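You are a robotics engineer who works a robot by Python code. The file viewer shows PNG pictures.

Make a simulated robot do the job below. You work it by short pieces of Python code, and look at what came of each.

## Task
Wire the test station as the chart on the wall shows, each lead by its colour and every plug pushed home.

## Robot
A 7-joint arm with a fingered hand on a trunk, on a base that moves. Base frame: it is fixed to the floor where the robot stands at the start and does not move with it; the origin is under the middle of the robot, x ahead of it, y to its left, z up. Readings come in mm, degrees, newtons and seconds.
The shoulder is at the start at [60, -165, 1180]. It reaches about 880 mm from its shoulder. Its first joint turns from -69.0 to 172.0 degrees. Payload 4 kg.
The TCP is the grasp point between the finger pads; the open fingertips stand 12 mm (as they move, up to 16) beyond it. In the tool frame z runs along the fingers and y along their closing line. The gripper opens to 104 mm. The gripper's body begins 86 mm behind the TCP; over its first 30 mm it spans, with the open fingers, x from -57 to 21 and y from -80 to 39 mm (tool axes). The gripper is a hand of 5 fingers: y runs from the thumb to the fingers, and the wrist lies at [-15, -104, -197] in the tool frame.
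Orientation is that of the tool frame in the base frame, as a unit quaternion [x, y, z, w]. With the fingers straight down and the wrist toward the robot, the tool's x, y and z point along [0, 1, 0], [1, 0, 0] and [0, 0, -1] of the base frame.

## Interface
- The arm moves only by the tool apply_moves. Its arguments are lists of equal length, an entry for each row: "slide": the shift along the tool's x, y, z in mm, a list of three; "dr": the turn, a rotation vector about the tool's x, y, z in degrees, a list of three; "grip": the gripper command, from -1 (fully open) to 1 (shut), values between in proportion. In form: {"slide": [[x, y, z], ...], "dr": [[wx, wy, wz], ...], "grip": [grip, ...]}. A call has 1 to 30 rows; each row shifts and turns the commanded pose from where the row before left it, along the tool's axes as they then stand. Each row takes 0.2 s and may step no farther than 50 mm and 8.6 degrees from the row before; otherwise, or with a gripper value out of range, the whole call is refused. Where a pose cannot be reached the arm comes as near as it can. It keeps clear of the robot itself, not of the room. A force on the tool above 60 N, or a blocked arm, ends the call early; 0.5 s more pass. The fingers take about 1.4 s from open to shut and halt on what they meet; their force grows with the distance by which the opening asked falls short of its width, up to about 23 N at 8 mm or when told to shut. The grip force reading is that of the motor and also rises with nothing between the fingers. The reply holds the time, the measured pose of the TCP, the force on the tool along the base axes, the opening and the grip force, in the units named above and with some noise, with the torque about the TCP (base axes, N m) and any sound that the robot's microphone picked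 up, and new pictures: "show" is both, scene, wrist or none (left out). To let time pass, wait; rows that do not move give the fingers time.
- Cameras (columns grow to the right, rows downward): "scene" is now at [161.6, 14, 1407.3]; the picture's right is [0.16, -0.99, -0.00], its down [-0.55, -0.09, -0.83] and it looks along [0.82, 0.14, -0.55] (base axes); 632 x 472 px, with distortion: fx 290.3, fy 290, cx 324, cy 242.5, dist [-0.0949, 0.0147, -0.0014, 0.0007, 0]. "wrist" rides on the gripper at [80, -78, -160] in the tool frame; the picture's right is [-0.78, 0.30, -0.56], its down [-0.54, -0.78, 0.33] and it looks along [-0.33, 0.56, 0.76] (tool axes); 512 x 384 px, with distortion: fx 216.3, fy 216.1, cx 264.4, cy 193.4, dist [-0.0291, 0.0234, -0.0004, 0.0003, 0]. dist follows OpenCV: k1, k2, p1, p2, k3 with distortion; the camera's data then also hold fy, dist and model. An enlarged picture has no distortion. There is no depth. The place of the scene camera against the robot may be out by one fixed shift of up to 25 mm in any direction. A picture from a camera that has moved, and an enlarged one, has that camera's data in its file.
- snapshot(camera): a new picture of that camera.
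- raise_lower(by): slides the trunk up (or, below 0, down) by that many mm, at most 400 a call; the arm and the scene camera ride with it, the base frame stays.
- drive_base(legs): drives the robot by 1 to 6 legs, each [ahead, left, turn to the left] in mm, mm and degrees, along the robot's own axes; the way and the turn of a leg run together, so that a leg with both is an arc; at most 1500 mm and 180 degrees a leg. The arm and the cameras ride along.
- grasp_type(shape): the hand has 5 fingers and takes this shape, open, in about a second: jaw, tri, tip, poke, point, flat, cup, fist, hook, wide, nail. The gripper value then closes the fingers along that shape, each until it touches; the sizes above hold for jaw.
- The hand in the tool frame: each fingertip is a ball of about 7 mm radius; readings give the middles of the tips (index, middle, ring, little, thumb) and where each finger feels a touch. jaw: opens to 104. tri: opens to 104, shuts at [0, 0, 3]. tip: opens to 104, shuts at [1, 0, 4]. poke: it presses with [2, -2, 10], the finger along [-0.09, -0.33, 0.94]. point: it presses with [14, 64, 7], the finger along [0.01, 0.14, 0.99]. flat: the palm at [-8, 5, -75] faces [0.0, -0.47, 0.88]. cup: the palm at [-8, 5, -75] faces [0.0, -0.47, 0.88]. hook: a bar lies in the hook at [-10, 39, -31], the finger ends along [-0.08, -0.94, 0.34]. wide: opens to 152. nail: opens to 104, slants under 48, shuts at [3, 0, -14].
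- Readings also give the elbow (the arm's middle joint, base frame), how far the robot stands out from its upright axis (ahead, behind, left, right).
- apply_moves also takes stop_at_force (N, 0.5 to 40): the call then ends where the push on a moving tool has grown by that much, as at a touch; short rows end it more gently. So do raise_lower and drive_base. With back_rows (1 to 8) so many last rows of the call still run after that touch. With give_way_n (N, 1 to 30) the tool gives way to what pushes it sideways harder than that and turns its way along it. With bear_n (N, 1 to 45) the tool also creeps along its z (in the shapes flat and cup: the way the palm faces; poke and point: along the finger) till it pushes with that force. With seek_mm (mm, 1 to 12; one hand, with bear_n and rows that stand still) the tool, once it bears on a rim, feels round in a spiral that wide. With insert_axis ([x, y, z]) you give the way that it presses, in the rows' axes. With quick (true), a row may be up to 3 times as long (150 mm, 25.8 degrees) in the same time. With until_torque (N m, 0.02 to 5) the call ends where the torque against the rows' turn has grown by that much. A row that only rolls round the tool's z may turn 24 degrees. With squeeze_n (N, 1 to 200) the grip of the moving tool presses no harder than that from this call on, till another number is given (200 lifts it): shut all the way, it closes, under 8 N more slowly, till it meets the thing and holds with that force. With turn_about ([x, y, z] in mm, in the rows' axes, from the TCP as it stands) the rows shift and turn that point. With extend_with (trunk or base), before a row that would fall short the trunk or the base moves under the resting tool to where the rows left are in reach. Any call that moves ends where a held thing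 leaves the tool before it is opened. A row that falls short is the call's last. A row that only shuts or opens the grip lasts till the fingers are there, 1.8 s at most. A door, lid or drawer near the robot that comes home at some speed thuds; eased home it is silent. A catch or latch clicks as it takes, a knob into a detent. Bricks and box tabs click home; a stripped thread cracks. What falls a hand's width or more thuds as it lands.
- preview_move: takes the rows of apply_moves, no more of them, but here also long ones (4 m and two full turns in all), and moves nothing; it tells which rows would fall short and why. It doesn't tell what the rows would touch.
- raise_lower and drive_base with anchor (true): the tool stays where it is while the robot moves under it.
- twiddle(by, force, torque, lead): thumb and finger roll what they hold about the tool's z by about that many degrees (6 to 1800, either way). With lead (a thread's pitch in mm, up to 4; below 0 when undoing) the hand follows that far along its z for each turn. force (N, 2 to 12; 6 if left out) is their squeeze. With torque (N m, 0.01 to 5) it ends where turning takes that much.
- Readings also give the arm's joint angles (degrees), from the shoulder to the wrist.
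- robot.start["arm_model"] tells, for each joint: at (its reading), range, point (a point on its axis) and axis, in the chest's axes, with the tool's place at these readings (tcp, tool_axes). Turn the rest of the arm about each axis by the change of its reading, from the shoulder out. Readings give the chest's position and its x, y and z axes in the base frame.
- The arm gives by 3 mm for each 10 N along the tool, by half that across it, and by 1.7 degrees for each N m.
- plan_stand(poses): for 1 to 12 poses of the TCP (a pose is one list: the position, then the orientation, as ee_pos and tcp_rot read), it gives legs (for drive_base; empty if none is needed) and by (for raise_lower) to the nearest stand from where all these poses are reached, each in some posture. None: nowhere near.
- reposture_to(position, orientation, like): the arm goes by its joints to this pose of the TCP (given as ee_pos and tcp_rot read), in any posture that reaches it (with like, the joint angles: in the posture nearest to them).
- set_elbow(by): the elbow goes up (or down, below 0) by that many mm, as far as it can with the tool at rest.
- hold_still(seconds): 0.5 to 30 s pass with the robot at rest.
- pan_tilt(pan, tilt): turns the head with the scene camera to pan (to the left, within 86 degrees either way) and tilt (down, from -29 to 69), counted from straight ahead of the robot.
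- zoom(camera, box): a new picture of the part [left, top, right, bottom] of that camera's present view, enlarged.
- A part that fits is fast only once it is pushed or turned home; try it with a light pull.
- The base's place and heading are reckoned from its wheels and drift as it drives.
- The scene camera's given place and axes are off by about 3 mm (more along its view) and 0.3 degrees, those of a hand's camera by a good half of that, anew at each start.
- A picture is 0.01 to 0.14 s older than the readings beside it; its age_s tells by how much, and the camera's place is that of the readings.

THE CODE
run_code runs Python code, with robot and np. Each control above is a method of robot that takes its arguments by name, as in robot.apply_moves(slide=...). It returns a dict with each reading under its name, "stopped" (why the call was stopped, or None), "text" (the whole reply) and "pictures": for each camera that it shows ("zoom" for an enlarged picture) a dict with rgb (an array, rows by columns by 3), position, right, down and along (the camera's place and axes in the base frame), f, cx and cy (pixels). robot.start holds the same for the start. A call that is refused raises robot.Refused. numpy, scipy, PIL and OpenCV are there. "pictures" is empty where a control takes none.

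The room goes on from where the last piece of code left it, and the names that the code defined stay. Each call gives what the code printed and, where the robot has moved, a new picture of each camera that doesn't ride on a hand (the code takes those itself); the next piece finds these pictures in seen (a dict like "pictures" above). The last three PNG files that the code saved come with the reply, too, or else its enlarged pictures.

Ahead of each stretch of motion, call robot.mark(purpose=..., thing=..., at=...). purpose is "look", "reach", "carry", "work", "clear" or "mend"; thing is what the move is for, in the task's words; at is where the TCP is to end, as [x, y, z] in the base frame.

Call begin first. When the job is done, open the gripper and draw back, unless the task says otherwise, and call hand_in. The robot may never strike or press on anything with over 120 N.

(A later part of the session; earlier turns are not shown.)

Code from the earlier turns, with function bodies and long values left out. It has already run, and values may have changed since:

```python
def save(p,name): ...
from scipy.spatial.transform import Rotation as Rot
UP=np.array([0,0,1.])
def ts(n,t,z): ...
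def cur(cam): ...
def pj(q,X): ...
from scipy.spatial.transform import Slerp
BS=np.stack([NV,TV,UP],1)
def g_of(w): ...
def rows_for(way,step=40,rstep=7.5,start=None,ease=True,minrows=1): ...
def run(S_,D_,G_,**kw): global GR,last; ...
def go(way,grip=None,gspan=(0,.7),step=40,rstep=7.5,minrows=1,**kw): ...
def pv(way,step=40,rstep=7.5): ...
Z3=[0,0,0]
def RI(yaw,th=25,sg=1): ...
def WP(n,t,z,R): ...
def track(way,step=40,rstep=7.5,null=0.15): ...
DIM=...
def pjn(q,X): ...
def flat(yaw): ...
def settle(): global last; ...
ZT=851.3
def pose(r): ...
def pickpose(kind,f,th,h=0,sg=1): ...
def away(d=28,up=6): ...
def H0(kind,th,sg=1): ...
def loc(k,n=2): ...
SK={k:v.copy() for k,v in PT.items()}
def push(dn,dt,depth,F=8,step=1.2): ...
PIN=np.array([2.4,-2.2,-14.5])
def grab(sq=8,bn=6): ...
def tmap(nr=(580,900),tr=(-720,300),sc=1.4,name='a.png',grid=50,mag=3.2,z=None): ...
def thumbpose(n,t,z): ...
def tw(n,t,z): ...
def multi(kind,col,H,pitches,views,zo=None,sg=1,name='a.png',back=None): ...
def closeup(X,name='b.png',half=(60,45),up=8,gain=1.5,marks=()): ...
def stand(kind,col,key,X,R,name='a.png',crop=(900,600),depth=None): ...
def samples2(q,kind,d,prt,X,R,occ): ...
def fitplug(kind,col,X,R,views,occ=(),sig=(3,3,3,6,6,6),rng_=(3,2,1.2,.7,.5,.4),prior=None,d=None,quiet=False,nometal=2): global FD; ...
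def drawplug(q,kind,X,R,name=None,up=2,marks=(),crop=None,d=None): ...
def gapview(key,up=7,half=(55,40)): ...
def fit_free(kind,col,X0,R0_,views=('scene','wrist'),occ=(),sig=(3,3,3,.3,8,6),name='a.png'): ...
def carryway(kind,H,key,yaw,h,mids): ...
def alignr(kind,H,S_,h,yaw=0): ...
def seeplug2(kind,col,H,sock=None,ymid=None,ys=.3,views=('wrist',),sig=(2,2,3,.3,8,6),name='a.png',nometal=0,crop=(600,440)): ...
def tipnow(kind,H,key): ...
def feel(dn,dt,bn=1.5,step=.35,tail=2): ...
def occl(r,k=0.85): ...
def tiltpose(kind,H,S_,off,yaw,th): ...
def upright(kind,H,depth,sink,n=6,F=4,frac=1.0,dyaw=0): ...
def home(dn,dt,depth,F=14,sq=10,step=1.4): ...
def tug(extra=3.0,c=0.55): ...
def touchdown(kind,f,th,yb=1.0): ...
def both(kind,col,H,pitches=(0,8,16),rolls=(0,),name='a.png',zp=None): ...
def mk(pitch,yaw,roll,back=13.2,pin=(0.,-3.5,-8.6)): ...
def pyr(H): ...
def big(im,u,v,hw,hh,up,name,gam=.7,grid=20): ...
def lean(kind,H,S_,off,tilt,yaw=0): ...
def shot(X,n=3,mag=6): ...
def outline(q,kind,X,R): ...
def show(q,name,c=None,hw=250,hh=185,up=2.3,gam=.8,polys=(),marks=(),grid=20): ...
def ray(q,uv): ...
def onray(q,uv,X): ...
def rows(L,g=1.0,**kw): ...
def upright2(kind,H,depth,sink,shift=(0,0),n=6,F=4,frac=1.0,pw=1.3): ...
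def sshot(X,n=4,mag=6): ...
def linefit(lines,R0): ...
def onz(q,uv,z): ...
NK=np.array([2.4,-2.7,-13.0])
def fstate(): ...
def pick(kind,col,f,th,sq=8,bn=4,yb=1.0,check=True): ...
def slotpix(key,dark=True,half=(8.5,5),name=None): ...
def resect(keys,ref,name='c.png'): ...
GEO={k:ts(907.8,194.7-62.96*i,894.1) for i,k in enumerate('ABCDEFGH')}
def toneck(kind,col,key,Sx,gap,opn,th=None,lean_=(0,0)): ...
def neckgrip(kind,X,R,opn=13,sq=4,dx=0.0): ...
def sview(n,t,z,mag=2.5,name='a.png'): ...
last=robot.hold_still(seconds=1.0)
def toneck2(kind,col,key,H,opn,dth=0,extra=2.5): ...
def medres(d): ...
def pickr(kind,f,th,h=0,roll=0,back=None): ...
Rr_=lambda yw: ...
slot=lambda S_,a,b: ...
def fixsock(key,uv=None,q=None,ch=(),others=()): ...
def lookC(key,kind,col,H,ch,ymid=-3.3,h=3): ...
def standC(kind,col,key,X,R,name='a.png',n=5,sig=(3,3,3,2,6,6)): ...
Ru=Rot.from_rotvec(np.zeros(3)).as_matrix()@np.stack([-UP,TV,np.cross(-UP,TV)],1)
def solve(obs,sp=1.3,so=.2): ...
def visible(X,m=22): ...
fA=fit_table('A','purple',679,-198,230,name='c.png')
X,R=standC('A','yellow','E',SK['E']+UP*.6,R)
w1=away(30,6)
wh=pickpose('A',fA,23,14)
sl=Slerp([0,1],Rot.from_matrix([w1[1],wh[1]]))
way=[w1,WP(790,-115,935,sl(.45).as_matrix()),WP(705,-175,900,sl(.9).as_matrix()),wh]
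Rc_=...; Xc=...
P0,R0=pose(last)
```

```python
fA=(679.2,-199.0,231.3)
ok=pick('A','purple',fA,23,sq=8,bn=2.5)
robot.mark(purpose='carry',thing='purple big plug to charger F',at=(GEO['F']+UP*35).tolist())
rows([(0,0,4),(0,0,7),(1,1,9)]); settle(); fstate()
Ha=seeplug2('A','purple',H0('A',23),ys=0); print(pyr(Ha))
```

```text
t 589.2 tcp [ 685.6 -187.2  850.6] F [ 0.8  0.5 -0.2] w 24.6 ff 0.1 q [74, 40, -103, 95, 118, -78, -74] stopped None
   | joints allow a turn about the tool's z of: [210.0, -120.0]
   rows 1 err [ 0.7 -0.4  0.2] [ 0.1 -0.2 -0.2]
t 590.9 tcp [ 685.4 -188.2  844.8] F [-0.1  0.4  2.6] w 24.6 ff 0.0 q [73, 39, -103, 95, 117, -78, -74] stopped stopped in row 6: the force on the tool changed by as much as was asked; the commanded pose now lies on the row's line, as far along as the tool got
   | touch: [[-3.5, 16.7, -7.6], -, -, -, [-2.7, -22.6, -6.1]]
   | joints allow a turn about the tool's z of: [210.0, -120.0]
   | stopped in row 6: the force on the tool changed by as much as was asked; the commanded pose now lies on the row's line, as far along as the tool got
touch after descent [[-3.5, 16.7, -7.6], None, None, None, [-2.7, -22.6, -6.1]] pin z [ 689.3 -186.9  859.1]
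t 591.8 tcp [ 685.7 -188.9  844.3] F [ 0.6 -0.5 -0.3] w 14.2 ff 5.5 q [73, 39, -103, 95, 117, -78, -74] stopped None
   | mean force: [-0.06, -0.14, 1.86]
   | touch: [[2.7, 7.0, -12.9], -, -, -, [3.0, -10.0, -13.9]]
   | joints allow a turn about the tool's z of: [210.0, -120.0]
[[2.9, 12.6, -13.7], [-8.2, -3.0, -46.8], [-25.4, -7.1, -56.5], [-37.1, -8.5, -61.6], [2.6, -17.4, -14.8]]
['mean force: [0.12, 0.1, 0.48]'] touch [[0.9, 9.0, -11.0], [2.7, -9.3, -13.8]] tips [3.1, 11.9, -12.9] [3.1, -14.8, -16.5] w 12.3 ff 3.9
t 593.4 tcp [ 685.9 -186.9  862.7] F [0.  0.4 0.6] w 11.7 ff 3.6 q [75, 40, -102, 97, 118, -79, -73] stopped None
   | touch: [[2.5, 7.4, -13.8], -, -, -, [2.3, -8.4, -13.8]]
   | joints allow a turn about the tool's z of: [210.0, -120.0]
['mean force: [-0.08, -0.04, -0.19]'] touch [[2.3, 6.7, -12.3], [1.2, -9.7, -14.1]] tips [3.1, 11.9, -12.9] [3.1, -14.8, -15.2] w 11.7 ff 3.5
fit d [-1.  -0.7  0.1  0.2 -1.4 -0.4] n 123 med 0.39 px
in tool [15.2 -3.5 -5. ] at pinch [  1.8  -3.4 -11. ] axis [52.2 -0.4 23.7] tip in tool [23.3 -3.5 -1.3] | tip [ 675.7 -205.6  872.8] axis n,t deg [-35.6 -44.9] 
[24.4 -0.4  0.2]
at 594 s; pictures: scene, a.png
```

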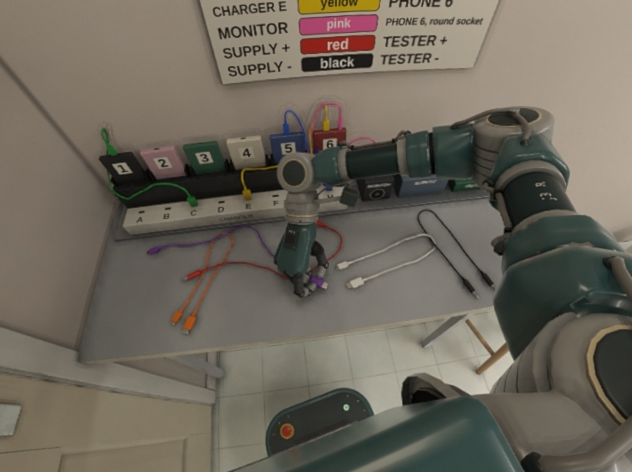

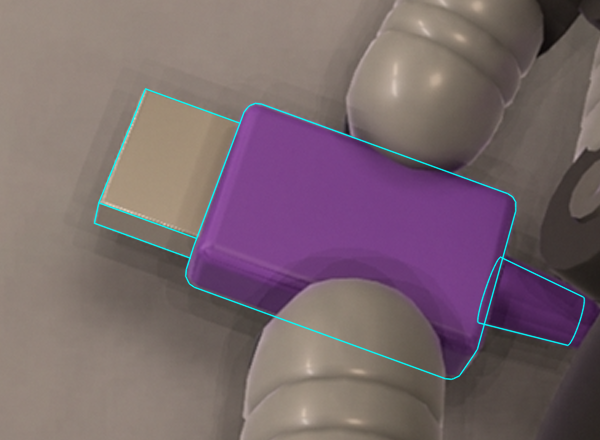

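```python
rows([(4,3,8),(6,4,8)],squeeze_n=9); settle(); fstate()
Ha=seeplug2('A','purple',Ha,ys=0); print(pyr(Ha))
P0,R0=pose(last)
wl=lean('A',Ha,GEO['F'],(-6,0,22),7)
sl=Slerp([0,1],Rot.from_matrix([R0,wl[1]]))
way=[WP(745,-170,915,sl(.2).as_matrix()),WP(820,-150,950,sl(.6).as_matrix()),WP(880,-128,950,sl(.93).as_matrix()),wl]
track(way); pv(way)
```

```text
t 594.7 tcp [ 696.7 -180.5  879.4] F [-0.2 -0.4 -0.7] w 11.6 ff 3.6 q [76, 39, -101, 95, 119, -81, -72] stopped None
   | touch: [[1.7, 6.6, -12.4], -, -, -, [2.6, -9.1, -13.5]]
   | joints allow a turn about the tool's z of: [210.0, -120.0]
['mean force: [-0.22, -0.06, 0.14]'] touch [[2.2, 6.9, -12.5], [2.0, -8.8, -13.6]] tips [3.1, 11.9, -12.9] [3.1, -14.8, -15.2] w 11.6 ff 3.9
fit d [ 0.1  0.1  0.7  0.1 -1.4  0. ] n 124 med 0.40 px
in tool [15.  -3.3 -4.3] at pinch [  2.1  -3.2 -10.5] axis [51.6 -0.4 24.9] tip in tool [23.  -3.4 -0.4] | tip [ 686.1 -198.7  889.1] axis n,t deg [-35.7 -44.7] 
[25.8 -0.4  0.3]
0 [ 697. -180.  880.] [ 73.  40. -97.  95. 117. -83. -72.] e0 0 wr [ 834. -175. 1056.] el [ 714. -457. 1150.]
3 [ 749. -168.  902.] [ 71.  47. -87. 102. 106. -74. -67.] e0 0 wr [ 830. -207. 1107.] el [ 694. -494. 1153.]
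6 [ 802. -154.  930.] [ 69.  53. -80. 111.  90. -60. -58.] e0 0 wr [ 803. -235. 1138.] el [ 671. -526. 1156.]
9 [ 851. -140.  941.] [ 62.  56. -76. 117.  61. -45. -41.] e0 0 wr [ 769. -244. 1121.] el [ 651. -541. 1138.]
12 [ 902. -122.  941.] [ 47.  51. -67. 116.  21. -38. -20.] e0 0 wr [ 754. -229. 1069.] el [ 635. -527. 1081.]
13 [ 915. -117.  935.] [ 43.  49. -65. 113.  14. -37. -18.] e0 0 wr [ 757. -223. 1054.] el [ 632. -517. 1064.]
13 rows: every row is in reach
fingertips at the last pose, as now bent (base frame): [[896.0, 152.0, 939.0], [873.0, 129.0, 971.0], [876.0, 128.0, 989.0], [878.0, 127.0, 1002.0], [902.0, 126.0, 940.0]]
at 595 s; pictures: scene, a.png
```

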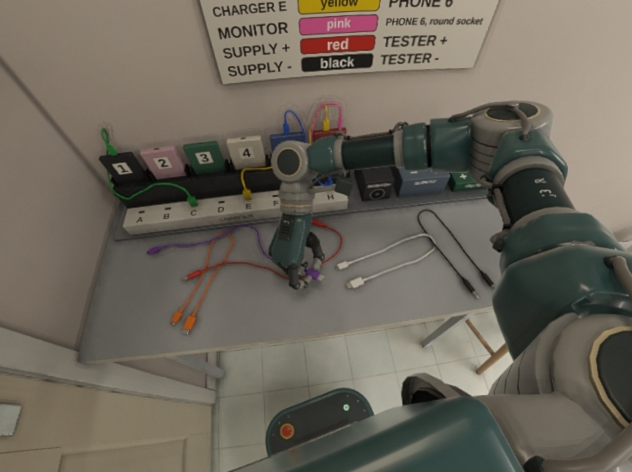

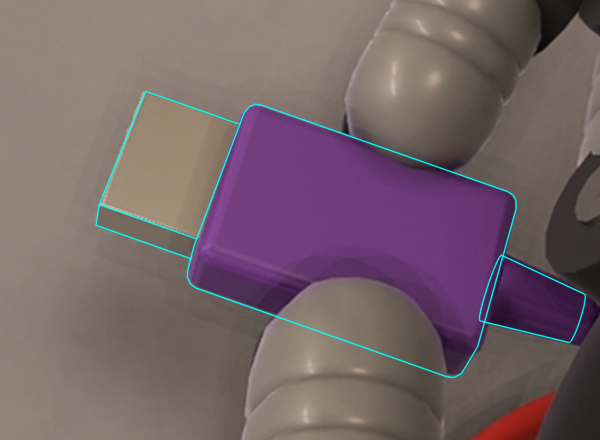

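```python
go(way,step=26,rstep=6); settle(); fstate()
Ha=seeplug2('A','purple',Ha,GEO['F'],ys=0); print(pyr(Ha))
save(cur('wrist'),'b.png'); sview(900,-60,920,mag=2.5,name='c.png'); print([(k,visible(GEO[k])) for k in 'BDFG'])
```

```text
t 598.8 tcp [ 914.3 -116.5  933.4] F [0.4 0.5 0.9] w 11.2 ff 4.3 q [55, 51, -80, 114, 8, -36, -4] stopped None
   | touch: [[1.5, 6.8, -9.9], -, -, -, [3.7, -8.8, -12.4]]
   | joints allow a turn about the tool's z of: [140.0, -230.0]
   rows 16 err [-0.3  0.5 -1.8] [-0.   0.3  0.1]
['mean force: [-0.09, -0.07, -0.51]'] touch [[2.4, 7.2, -11.2], [1.3, -9.3, -13.2]] tips [2.7, 12.1, -14.0] [2.9, -15.1, -15.9] w 11.2 ff 4.3
fit d [ 0.5 -0.4 -2.  -0.2  4.9  1.4] n 125 med 0.40 px
in tool [16.3 -3.7 -5.8] at pinch [  1.8  -4.  -11.3] axis [53.5  1.  20.5] tip in tool [24.6 -3.5 -2.7] | tip [ 898.6 -119.6  914.2] axis n,t deg [-12.1   1.4] ('tip-socket', array([-9.2,  0.5, 20.1]))
[20.9  1.   0. ]
[('B', np.True_), ('D', np.True_), ('F', np.True_), ('G', np.True_)]
at 601 s; pictures: scene, a.png, b.png, c.png
```

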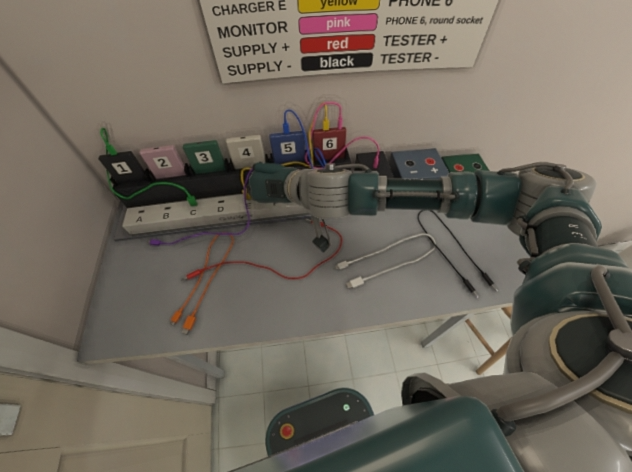

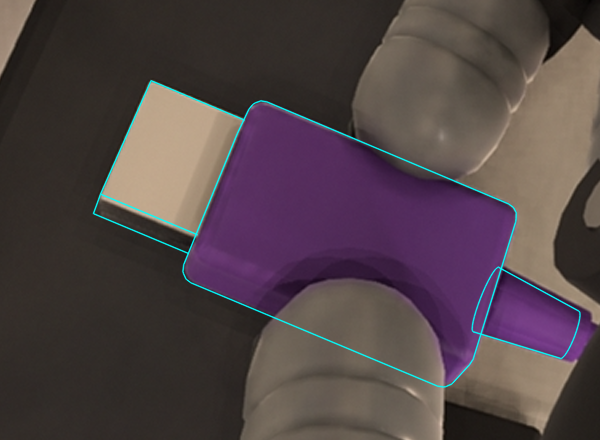

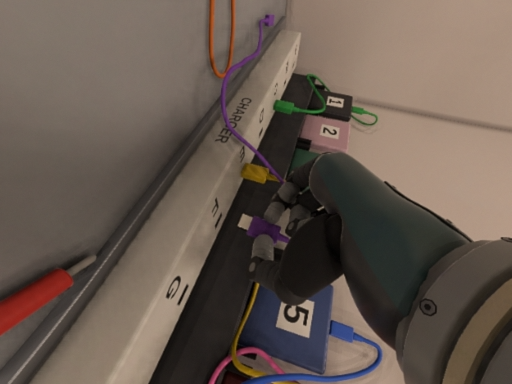

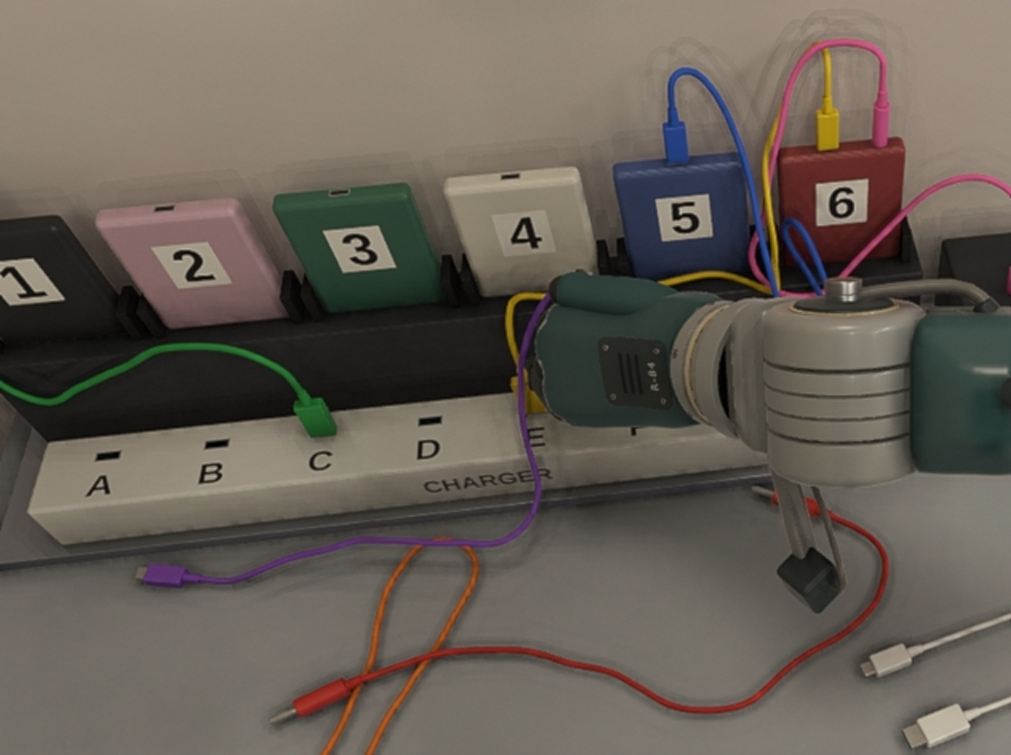

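```python
SK['F']=GEO['F'].copy(); x=fixsock('F',ch=('F','G'))
wl=lean('A',Ha,SK['F'],(0,0,2.6),8)
go([lean('A',Ha,SK['F'],(-1,0,10),9),wl],step=9); settle()
x=fixsock('F',ch=('G',))
Ha=seeplug2('A','purple',Ha,SK['F'],ymid=-3.4,ys=.4,name='b.png'); print(pyr(Ha)); fstate()
q=shot(SK['F']+UP*4,n=4)
show(q,'a.png',c=pj(q,SK['F']+UP*4),hw=130,hh=100,up=4.4,marks=[SK['F']],polys=[pjn(q,slot(SK['F'],6.66,2.82))],grid=20)
```

```text
shift [-0.2 -1.2  0.1] res [[0.01, -0.02, 0.01], [-0.01, 0.05, -0.01]]
t 601.7 tcp [ 923.2 -116.3  917. ] F [ 0.2  0.8 -0.3] w 11.2 ff 4.2 q [51, 50, -78, 111, 0, -35, -3] stopped None
   | touch: [[1.8, 7.5, -10.7], -, -, -, [1.6, -9.6, -12.3]]
   | joints allow a turn about the tool's z of: [140.0, -220.0]
   rows 3 err [1.4 1.1 0. ] [-0.1 -0.1  0.2]
shift [-0.   0.4  0.2] res [[0.0, -0.01, -0.0]]
fit d [-0.   0.3  0.5 -0.3 -0.5  0. ] n 124 med 0.52 px
in tool [16.  -3.4 -5.3] at pinch [  2.2  -3.6 -10.8] axis [53.3  1.1 20.9] tip in tool [24.3 -3.2 -2.1] | tip [ 909.6 -119.9  896.9] axis n,t deg [-7.4 -0.1] ('tip-socket', array([ 1.8, -0.3,  2.6]))
[21.4  1.1 -0.2]
['mean force: [-0.13, -0.01, -0.23]'] touch [[2.4, 6.9, -11.6], [1.9, -9.1, -13.5]] tips [2.7, 12.1, -14.0] [2.9, -15.1, -15.9] w 11.2 ff 4.0
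at 602 s; pictures: scene, c.png, b.png, a.png
```

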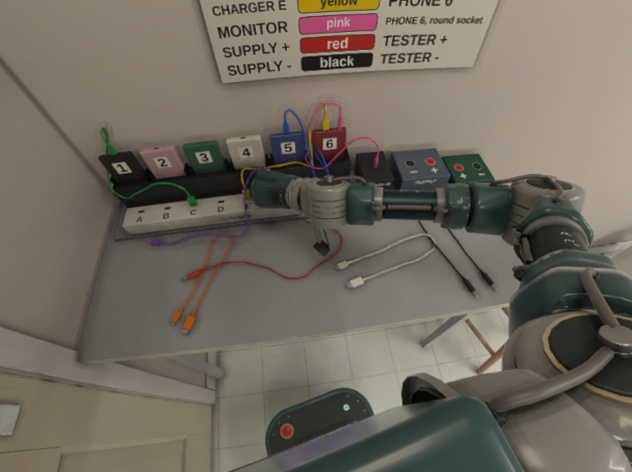

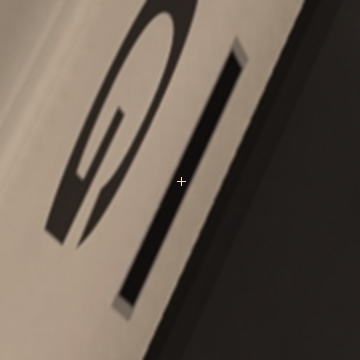

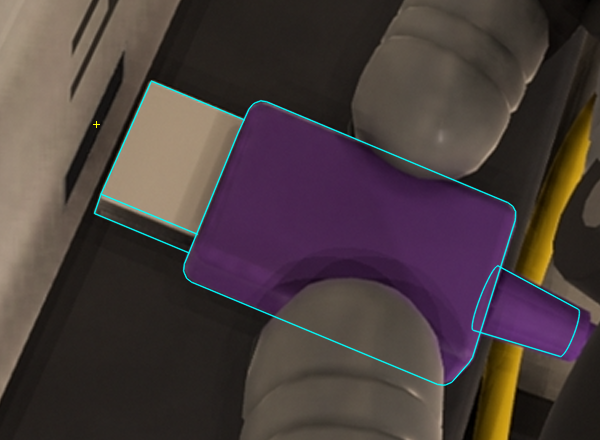

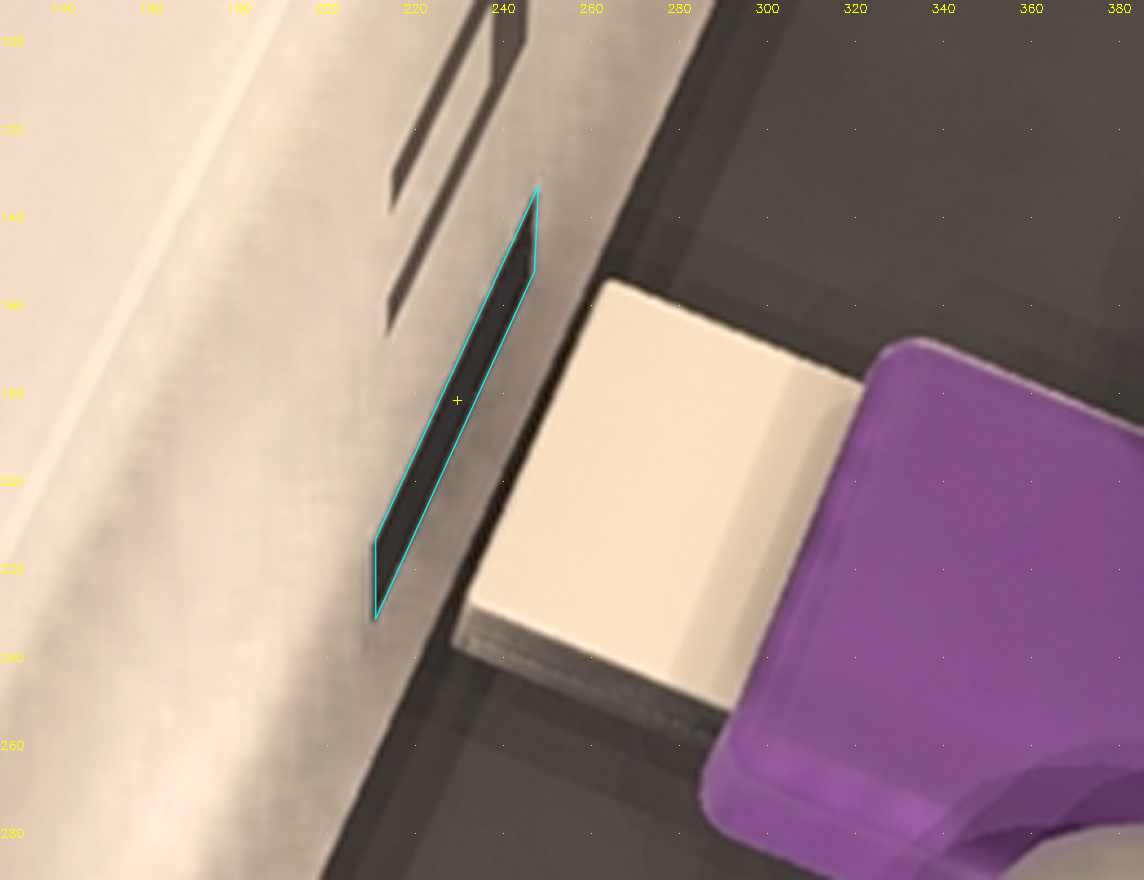

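```python
x=fixsock('F',ch=('F','G'))
d=tipnow('A',Ha,'F')
robot.mark(purpose='work',thing='push purple big plug into charger F',at=(pose(last)[0]-UP*8).tolist())
upright2('A',Ha,0,8.5,shift=(-d[0],-d[1]),F=4.5); settle(); fstate()
x=fixsock('F',ch=('G',))
P0,R0=pose(last); X,R=standC('A','purple','F',P0+R0@Ha[0],R0@Ha[1]); print('in tool',R0.T@(X-P0))
```

```text
shift [0.9 0.5 0.1] res [[-0.03, 0.05, -0.01], [0.01, -0.07, 0.01]]
tip-socket [ 0.9 -0.3  2.8] axis [-7.4 -0.1]
turn [ 0.1 -7.4 -0.5]
t 603.9 tcp [ 920.7 -116.1  912.3] F [-0.2  0.5  4.1] w 11.2 ff 8.8 q [43, 48, -74, 110, -17, -35, 2] stopped None
   | touch: [[1.0, 7.6, -10.8], -, -, -, [1.0, -9.1, -13.0]]
   | joints allow a turn about the tool's z of: [150.0, -210.0]
['mean force: [-0.34, 0.02, 3.91]'] touch [[0.7, 8.0, -9.8], [0.8, -9.3, -12.1]] tips [2.7, 12.1, -14.0] [2.2, -14.4, -15.4] w 11.4 ff 9.2
shift [0.  0.1 0.9] res [[-0.0, -0.0, -0.02]]
fit d [-1.3 -0.6 -1.7  0.4  4.2 -3.2] n 66 med 0.37 px
F tip [-0.2 -0.8 -3.1] axis n,t [-4.2 -3.1] yaw -0.4 | neck-socket [ 2.8  1.4 37.5] neck-NK in tool [-17.5  -0.1  -3.8]
in tool [15.4 -4.  -7.4]
at 604 s; pictures: scene, c.png, a.png
```

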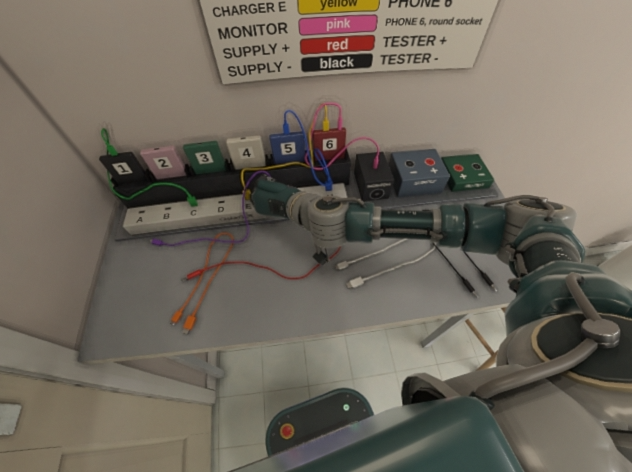

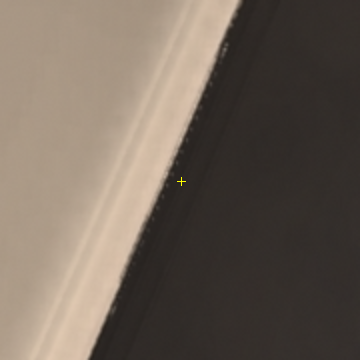

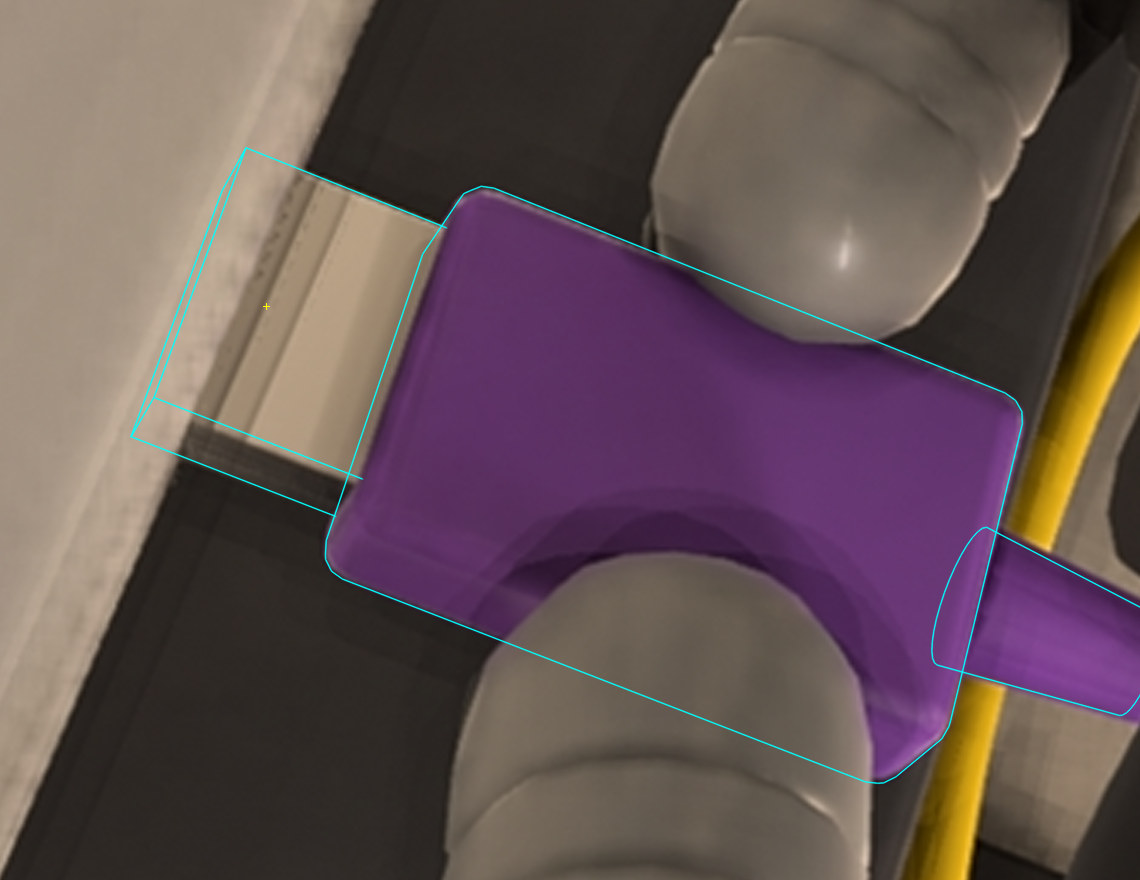

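```python
def toneck3(kind,col,key,gap,th,opn,yaw=0,dn=1.0,dt=0.0,extra=2.6):
    nk=SK[key]+BS@np.array([dn,dt,gap+DIM[kind]['L']+6.3+extra]); Rn=RI(yaw,th); w=(nk-Rn@NK,Rn)
    robot.mark(purpose='reach',thing='neck of %s plug in %s'%(col,key),at=w[0].tolist())
    S_,D_,_,_=rows_for([w],step=10,rstep=5); n=len(S_)
    run([Z3]+list(S_),[Z3]+list(D_),[g_of(opn)]*(n+1)); settle()
SK['F']=GEO['F']+BS@np.array([.4,.3,.2])
toneck3('A','purple','F',6.0,22.5,22)
x=fixsock('F',ch=('G','D'))
X,R=standC('A','purple','F',SK['F']+UP*6,Ru)
X,R=standC('A','purple','F',X,R)
```

```text
t 606.3 tcp [ 920.3 -117.7  931. ] F [-0.5 -0.3  0.4] w 21.8 ff 0.0 q [46, 50, -75, 113, -12, -35, 1] stopped None
   | joints allow a turn about the tool's z of: [150.0, -220.0]
shift [6.  0.1 0.1] res [[0.05, -0.13, 0.28], [-0.19, 0.13, -0.28]]
fit d [-0.9  2.3 -1.2 -1.5 -9.3  1.3] n 108 med 0.46 px
F tip [ 0.2  2.5 -1.9] axis n,t [9.2 1.4] yaw 1.6 | neck-socket [-6.3  1.5 38.3] neck-NK in tool [ 0.8  1.7 -0.1]
fit d [-0.  -0.  -0.  -1.  -0.4  0.1] n 110 med 0.42 px
F tip [ 0.2  2.5 -1.9] axis n,t [9.6 1.5] yaw 2.7 | neck-socket [-6.6  1.4 38.3] neck-NK in tool [ 0.9  1.6 -0.3]
at 607 s; pictures: scene, c.png, a.png
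```

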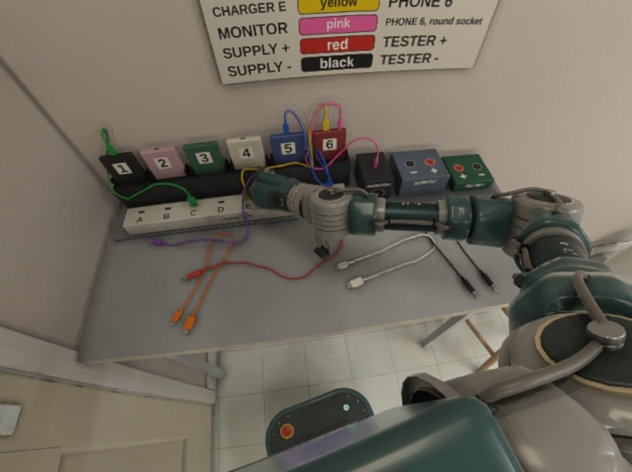

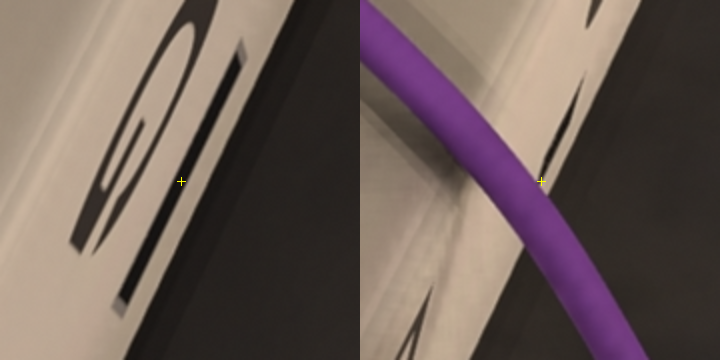

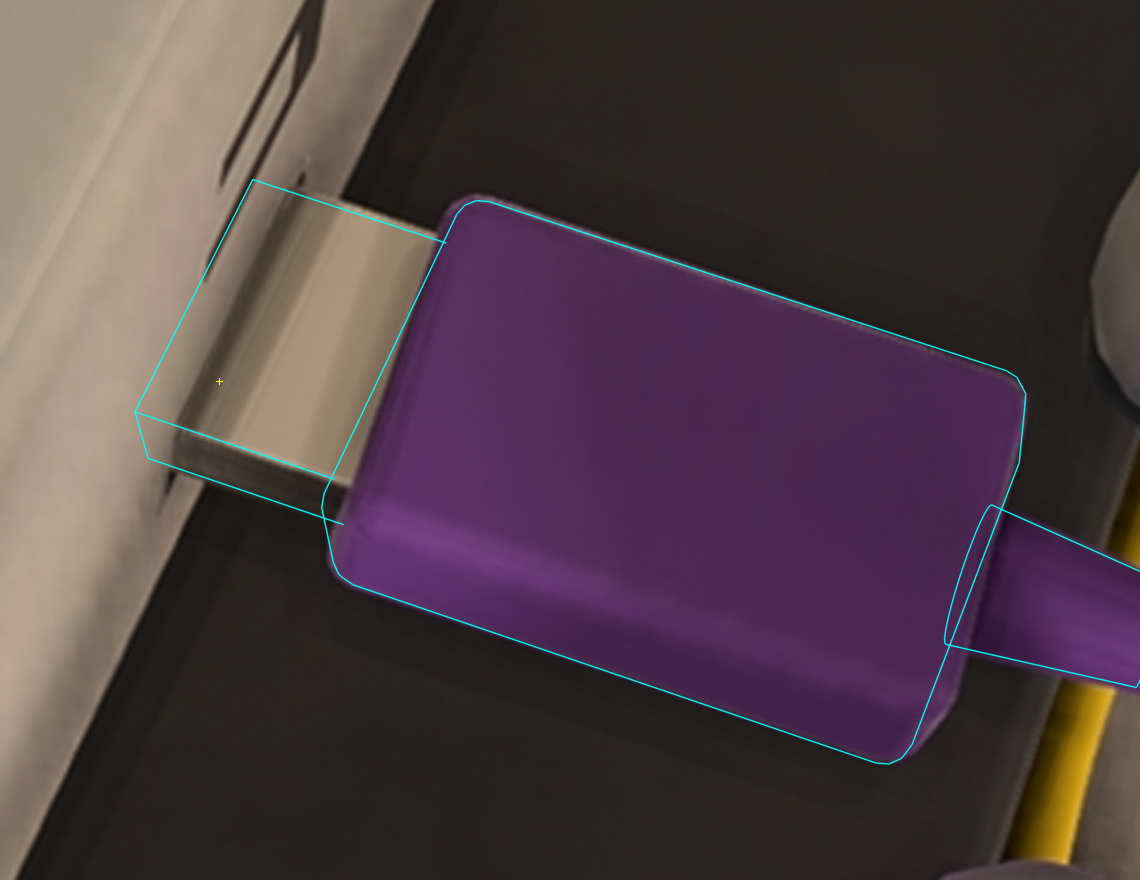

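```python
SK['F']=GEO['F'].copy(); x=fixsock('F',ch=('G',))
X,R=standC('A','purple','F',SK['F']+UP*6.5,Ru)
X,R=standC('A','purple','F',X,R)
```

```text
shift [ 0.1 -0.3  0.6] res [[-0.0, 0.01, -0.01]]
fit d [-0.   0.7  0.4  0.2  3.5 -4.6] n 109 med 0.24 px
F tip [-0.2 -0.  -2.3] axis n,t [-3.5 -4.6] yaw -0.1 | neck-socket [ 2.3  3.3 38.2] neck-NK in tool [-0.6  3.   2.4]
fit d [-0.   0.   0.  -0.1  0.2 -0.1] n 109 med 0.25 px
F tip [-0.2 -0.  -2.3] axis n,t [-3.7 -4.7] yaw 0.0 | neck-socket [ 2.5  3.3 38.2] neck-NK in tool [-0.7  3.1  2.5]
at 607 s; pictures: c.png, a.png
```

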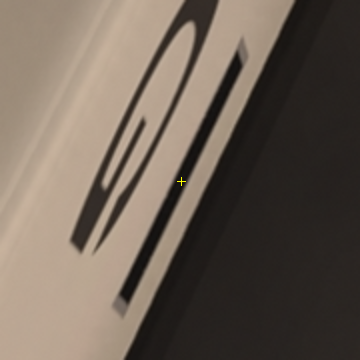

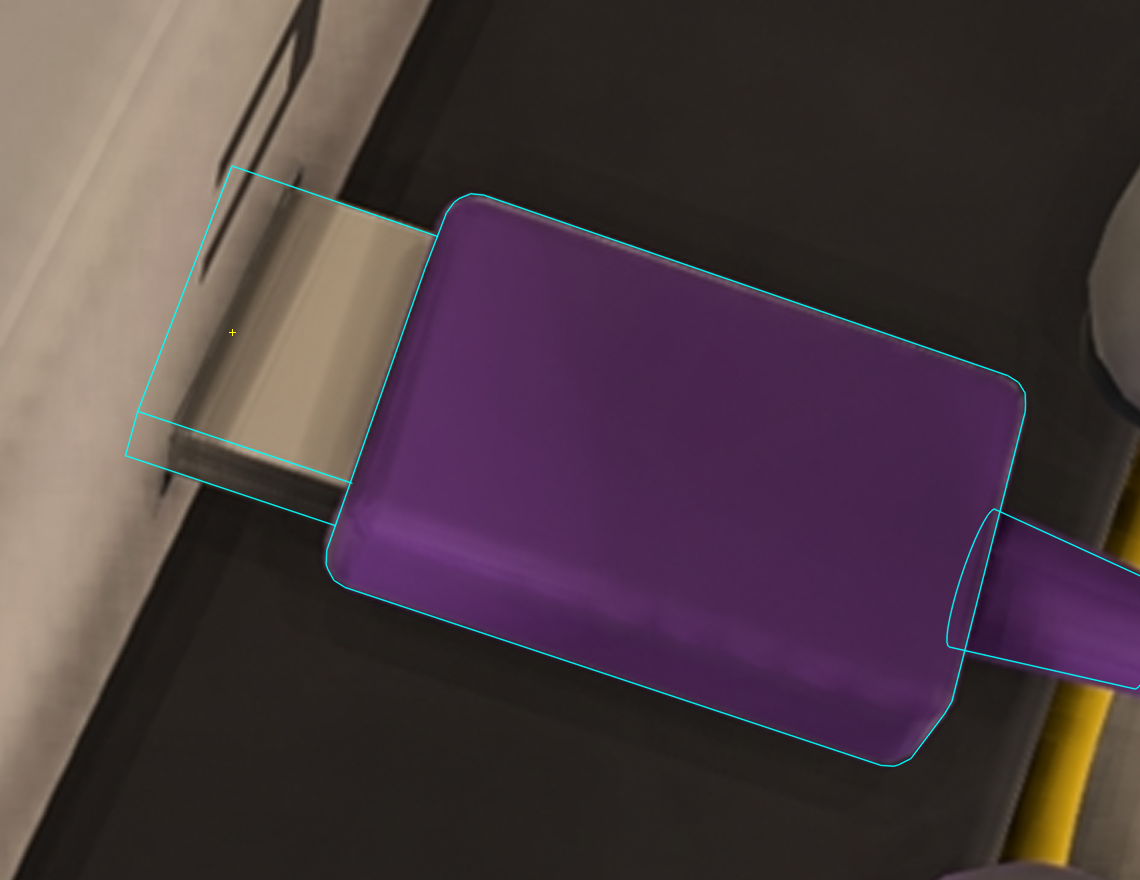

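```python
P0,R0=pose(last); d=R0.T@(X-R[:,0]*(DIM['A']['L']+6.3)-P0)-NK+[-2.6,-.5,0]; print(d)
run([d,Z3],[Z3]*2,[g_of(16),1.0],squeeze_n=4); settle(); fstate()
x=fixsock('F',ch=('G',))
X,R=standC('A','purple','F',X,R)
```

```text
[-3.3  2.6  2.5]
t 608.6 tcp [ 924.9 -115.1  930.9] F [-0.4  0.   0. ] w 0.0 ff 4.0 q [46, 49, -75, 112, -12, -35, 0] stopped None
   | touch: [[4.5, -0.2, -11.7], -, -, -, [2.9, -5.2, -13.6]]
   | joints allow a turn about the tool's z of: [150.0, -220.0]
['mean force: [-0.36, -0.1, 0.07]'] touch [[4.2, -0.8, -11.8], [2.5, -4.5, -13.0]] tips [3.6, 4.8, -12.6] [3.3, -11.0, -14.3] w 0.0 ff 3.8
shift [ 0.3 -1.   1.9] res [[-0.01, 0.02, -0.04]]
fit d [ 1.5 -1.3  0.3  0.4  2.1  2.7] n 90 med 0.21 px
F tip [-0.5 -0.3 -5. ] axis n,t [-5.7 -1.9] yaw -0.6 | neck-socket [ 3.6  1.1 35.5] neck-NK in tool [ 2.1 -2.2  0.7]
at 609 s; pictures: scene, c.png, a.png
```

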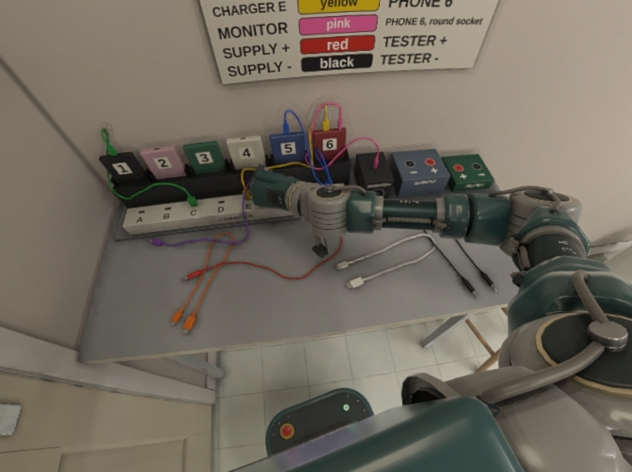

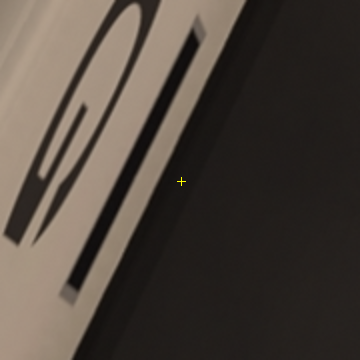

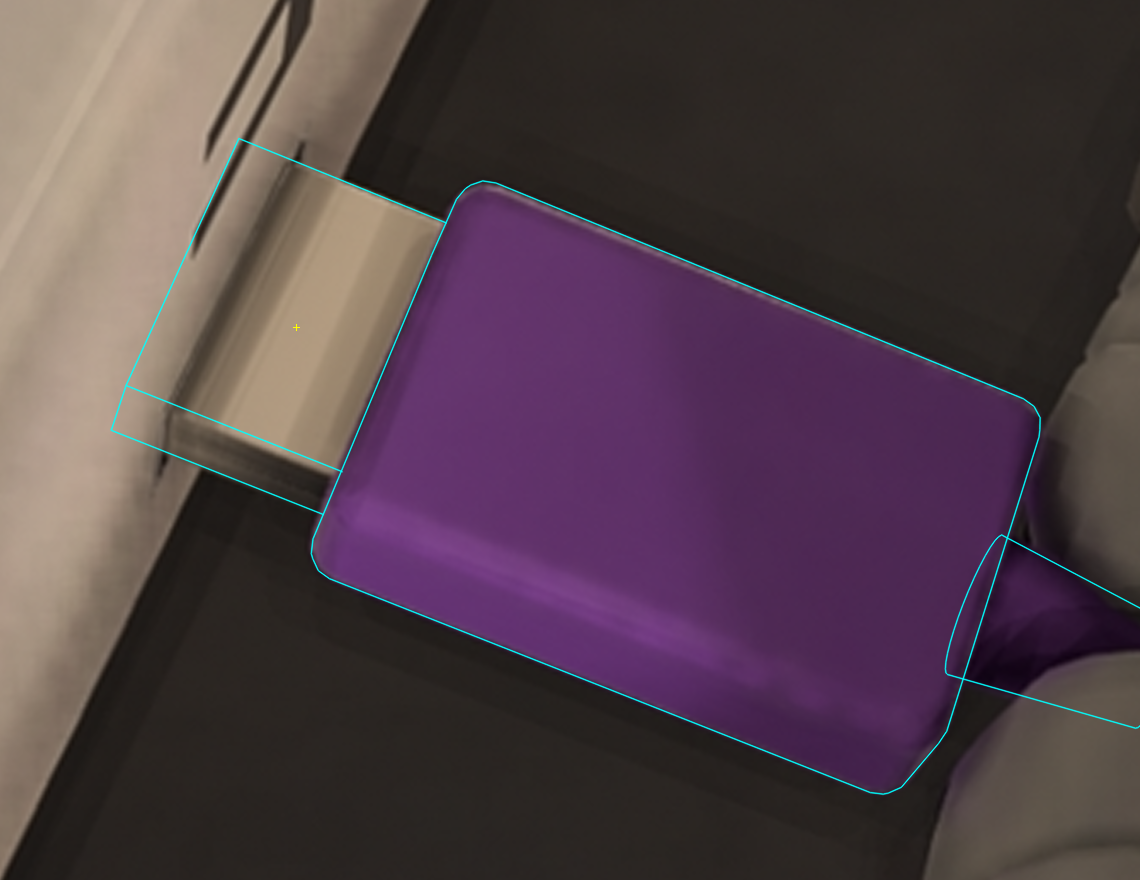

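```python
robot.mark(purpose='work',thing='press purple big plug home in charger F',at=(pose(last)[0]-UP*12).tolist())
home(-2.5,-1.2,19,F=15,sq=7); settle(); fstate()
q=shot(GEO['F']+UP*12,n=3); show(q,'a.png',grid=0,hw=200,hh=150,up=2.6)
```

```text
t 612.6 tcp [ 922.3 -114.8  924.9] F [0.5 1.1 2.8] w 0.0 ff 7.2 q [44, 49, -74, 111, -14, -34, 1] stopped stopped in row 15: the force on the tool changed by as much as was asked; the commanded pose now lies on the row's line, as far along as the tool got
   | touch: [[5.1, -0.6, -11.7], -, -, -, [2.6, -5.0, -13.6]]
   | joints allow a turn about the tool's z of: [140.0, -220.0]
   | heard: snap
   | stopped in row 15: the force on the tool changed by as much as was asked; the commanded pose now lies on the row's line, as far along as the tool got
['mean force: [-0.11, 0.58, 1.95]'] touch [[5.9, 0.2, -11.6], [2.2, -5.2, -13.4]] tips [5.0, 3.4, -13.6] [3.3, -11.0, -14.3] w 0.0 ff 7.4
at 613 s; pictures: scene, a.png
```

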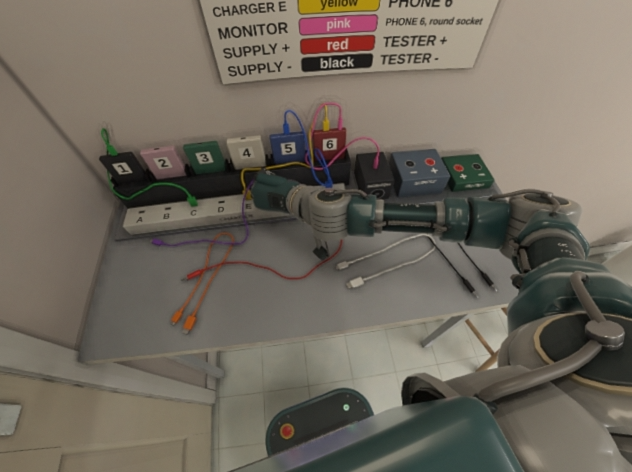

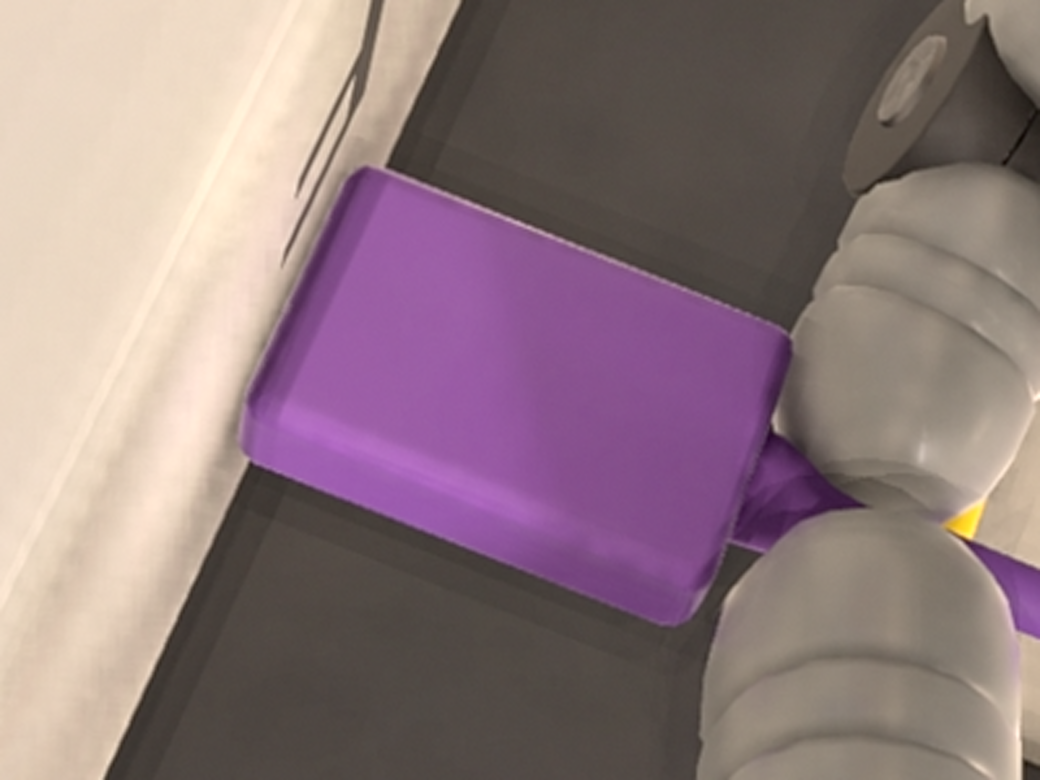

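```python
robot.mark(purpose='work',thing='light pull on purple plug in F',at=(pose(last)[0]+UP*3).tolist())
rows([(0,0,1.0)]*3,stop_at_force=6,squeeze_n=7); fstate()
q=shot(GEO['F']+UP*12,n=3); show(q,'a.png',grid=0,hw=200,hh=150,up=2.6)
tmap(nr=(700,920),tr=(-100,310),sc=2.8,name='c.png',mag=4.5)
q=sshot(ts(850,175,ZT+5)); show(q,'b.png',grid=20,hw=130,hh=100,up=4.2)
```

```text
t 614.6 tcp [ 921.3 -115.8  925.8] F [ 0.3  0.9 -0.2] w 0.0 ff 7.2 q [45, 49, -74, 112, -12, -35, 0] stopped None
   | touch: [[5.3, 0.2, -12.0], -, -, -, [3.1, -4.9, -13.9]]
   | joints allow a turn about the tool's z of: [140.0, -220.0]
[] touch [[5.3, 0.2, -12.0], [3.1, -4.9, -13.9]] tips [5.0, 3.4, -13.6] [3.3, -11.0, -14.3] w 0.0 ff 7.2
at 615 s; pictures: scene, a.png, c.png, b.png
```

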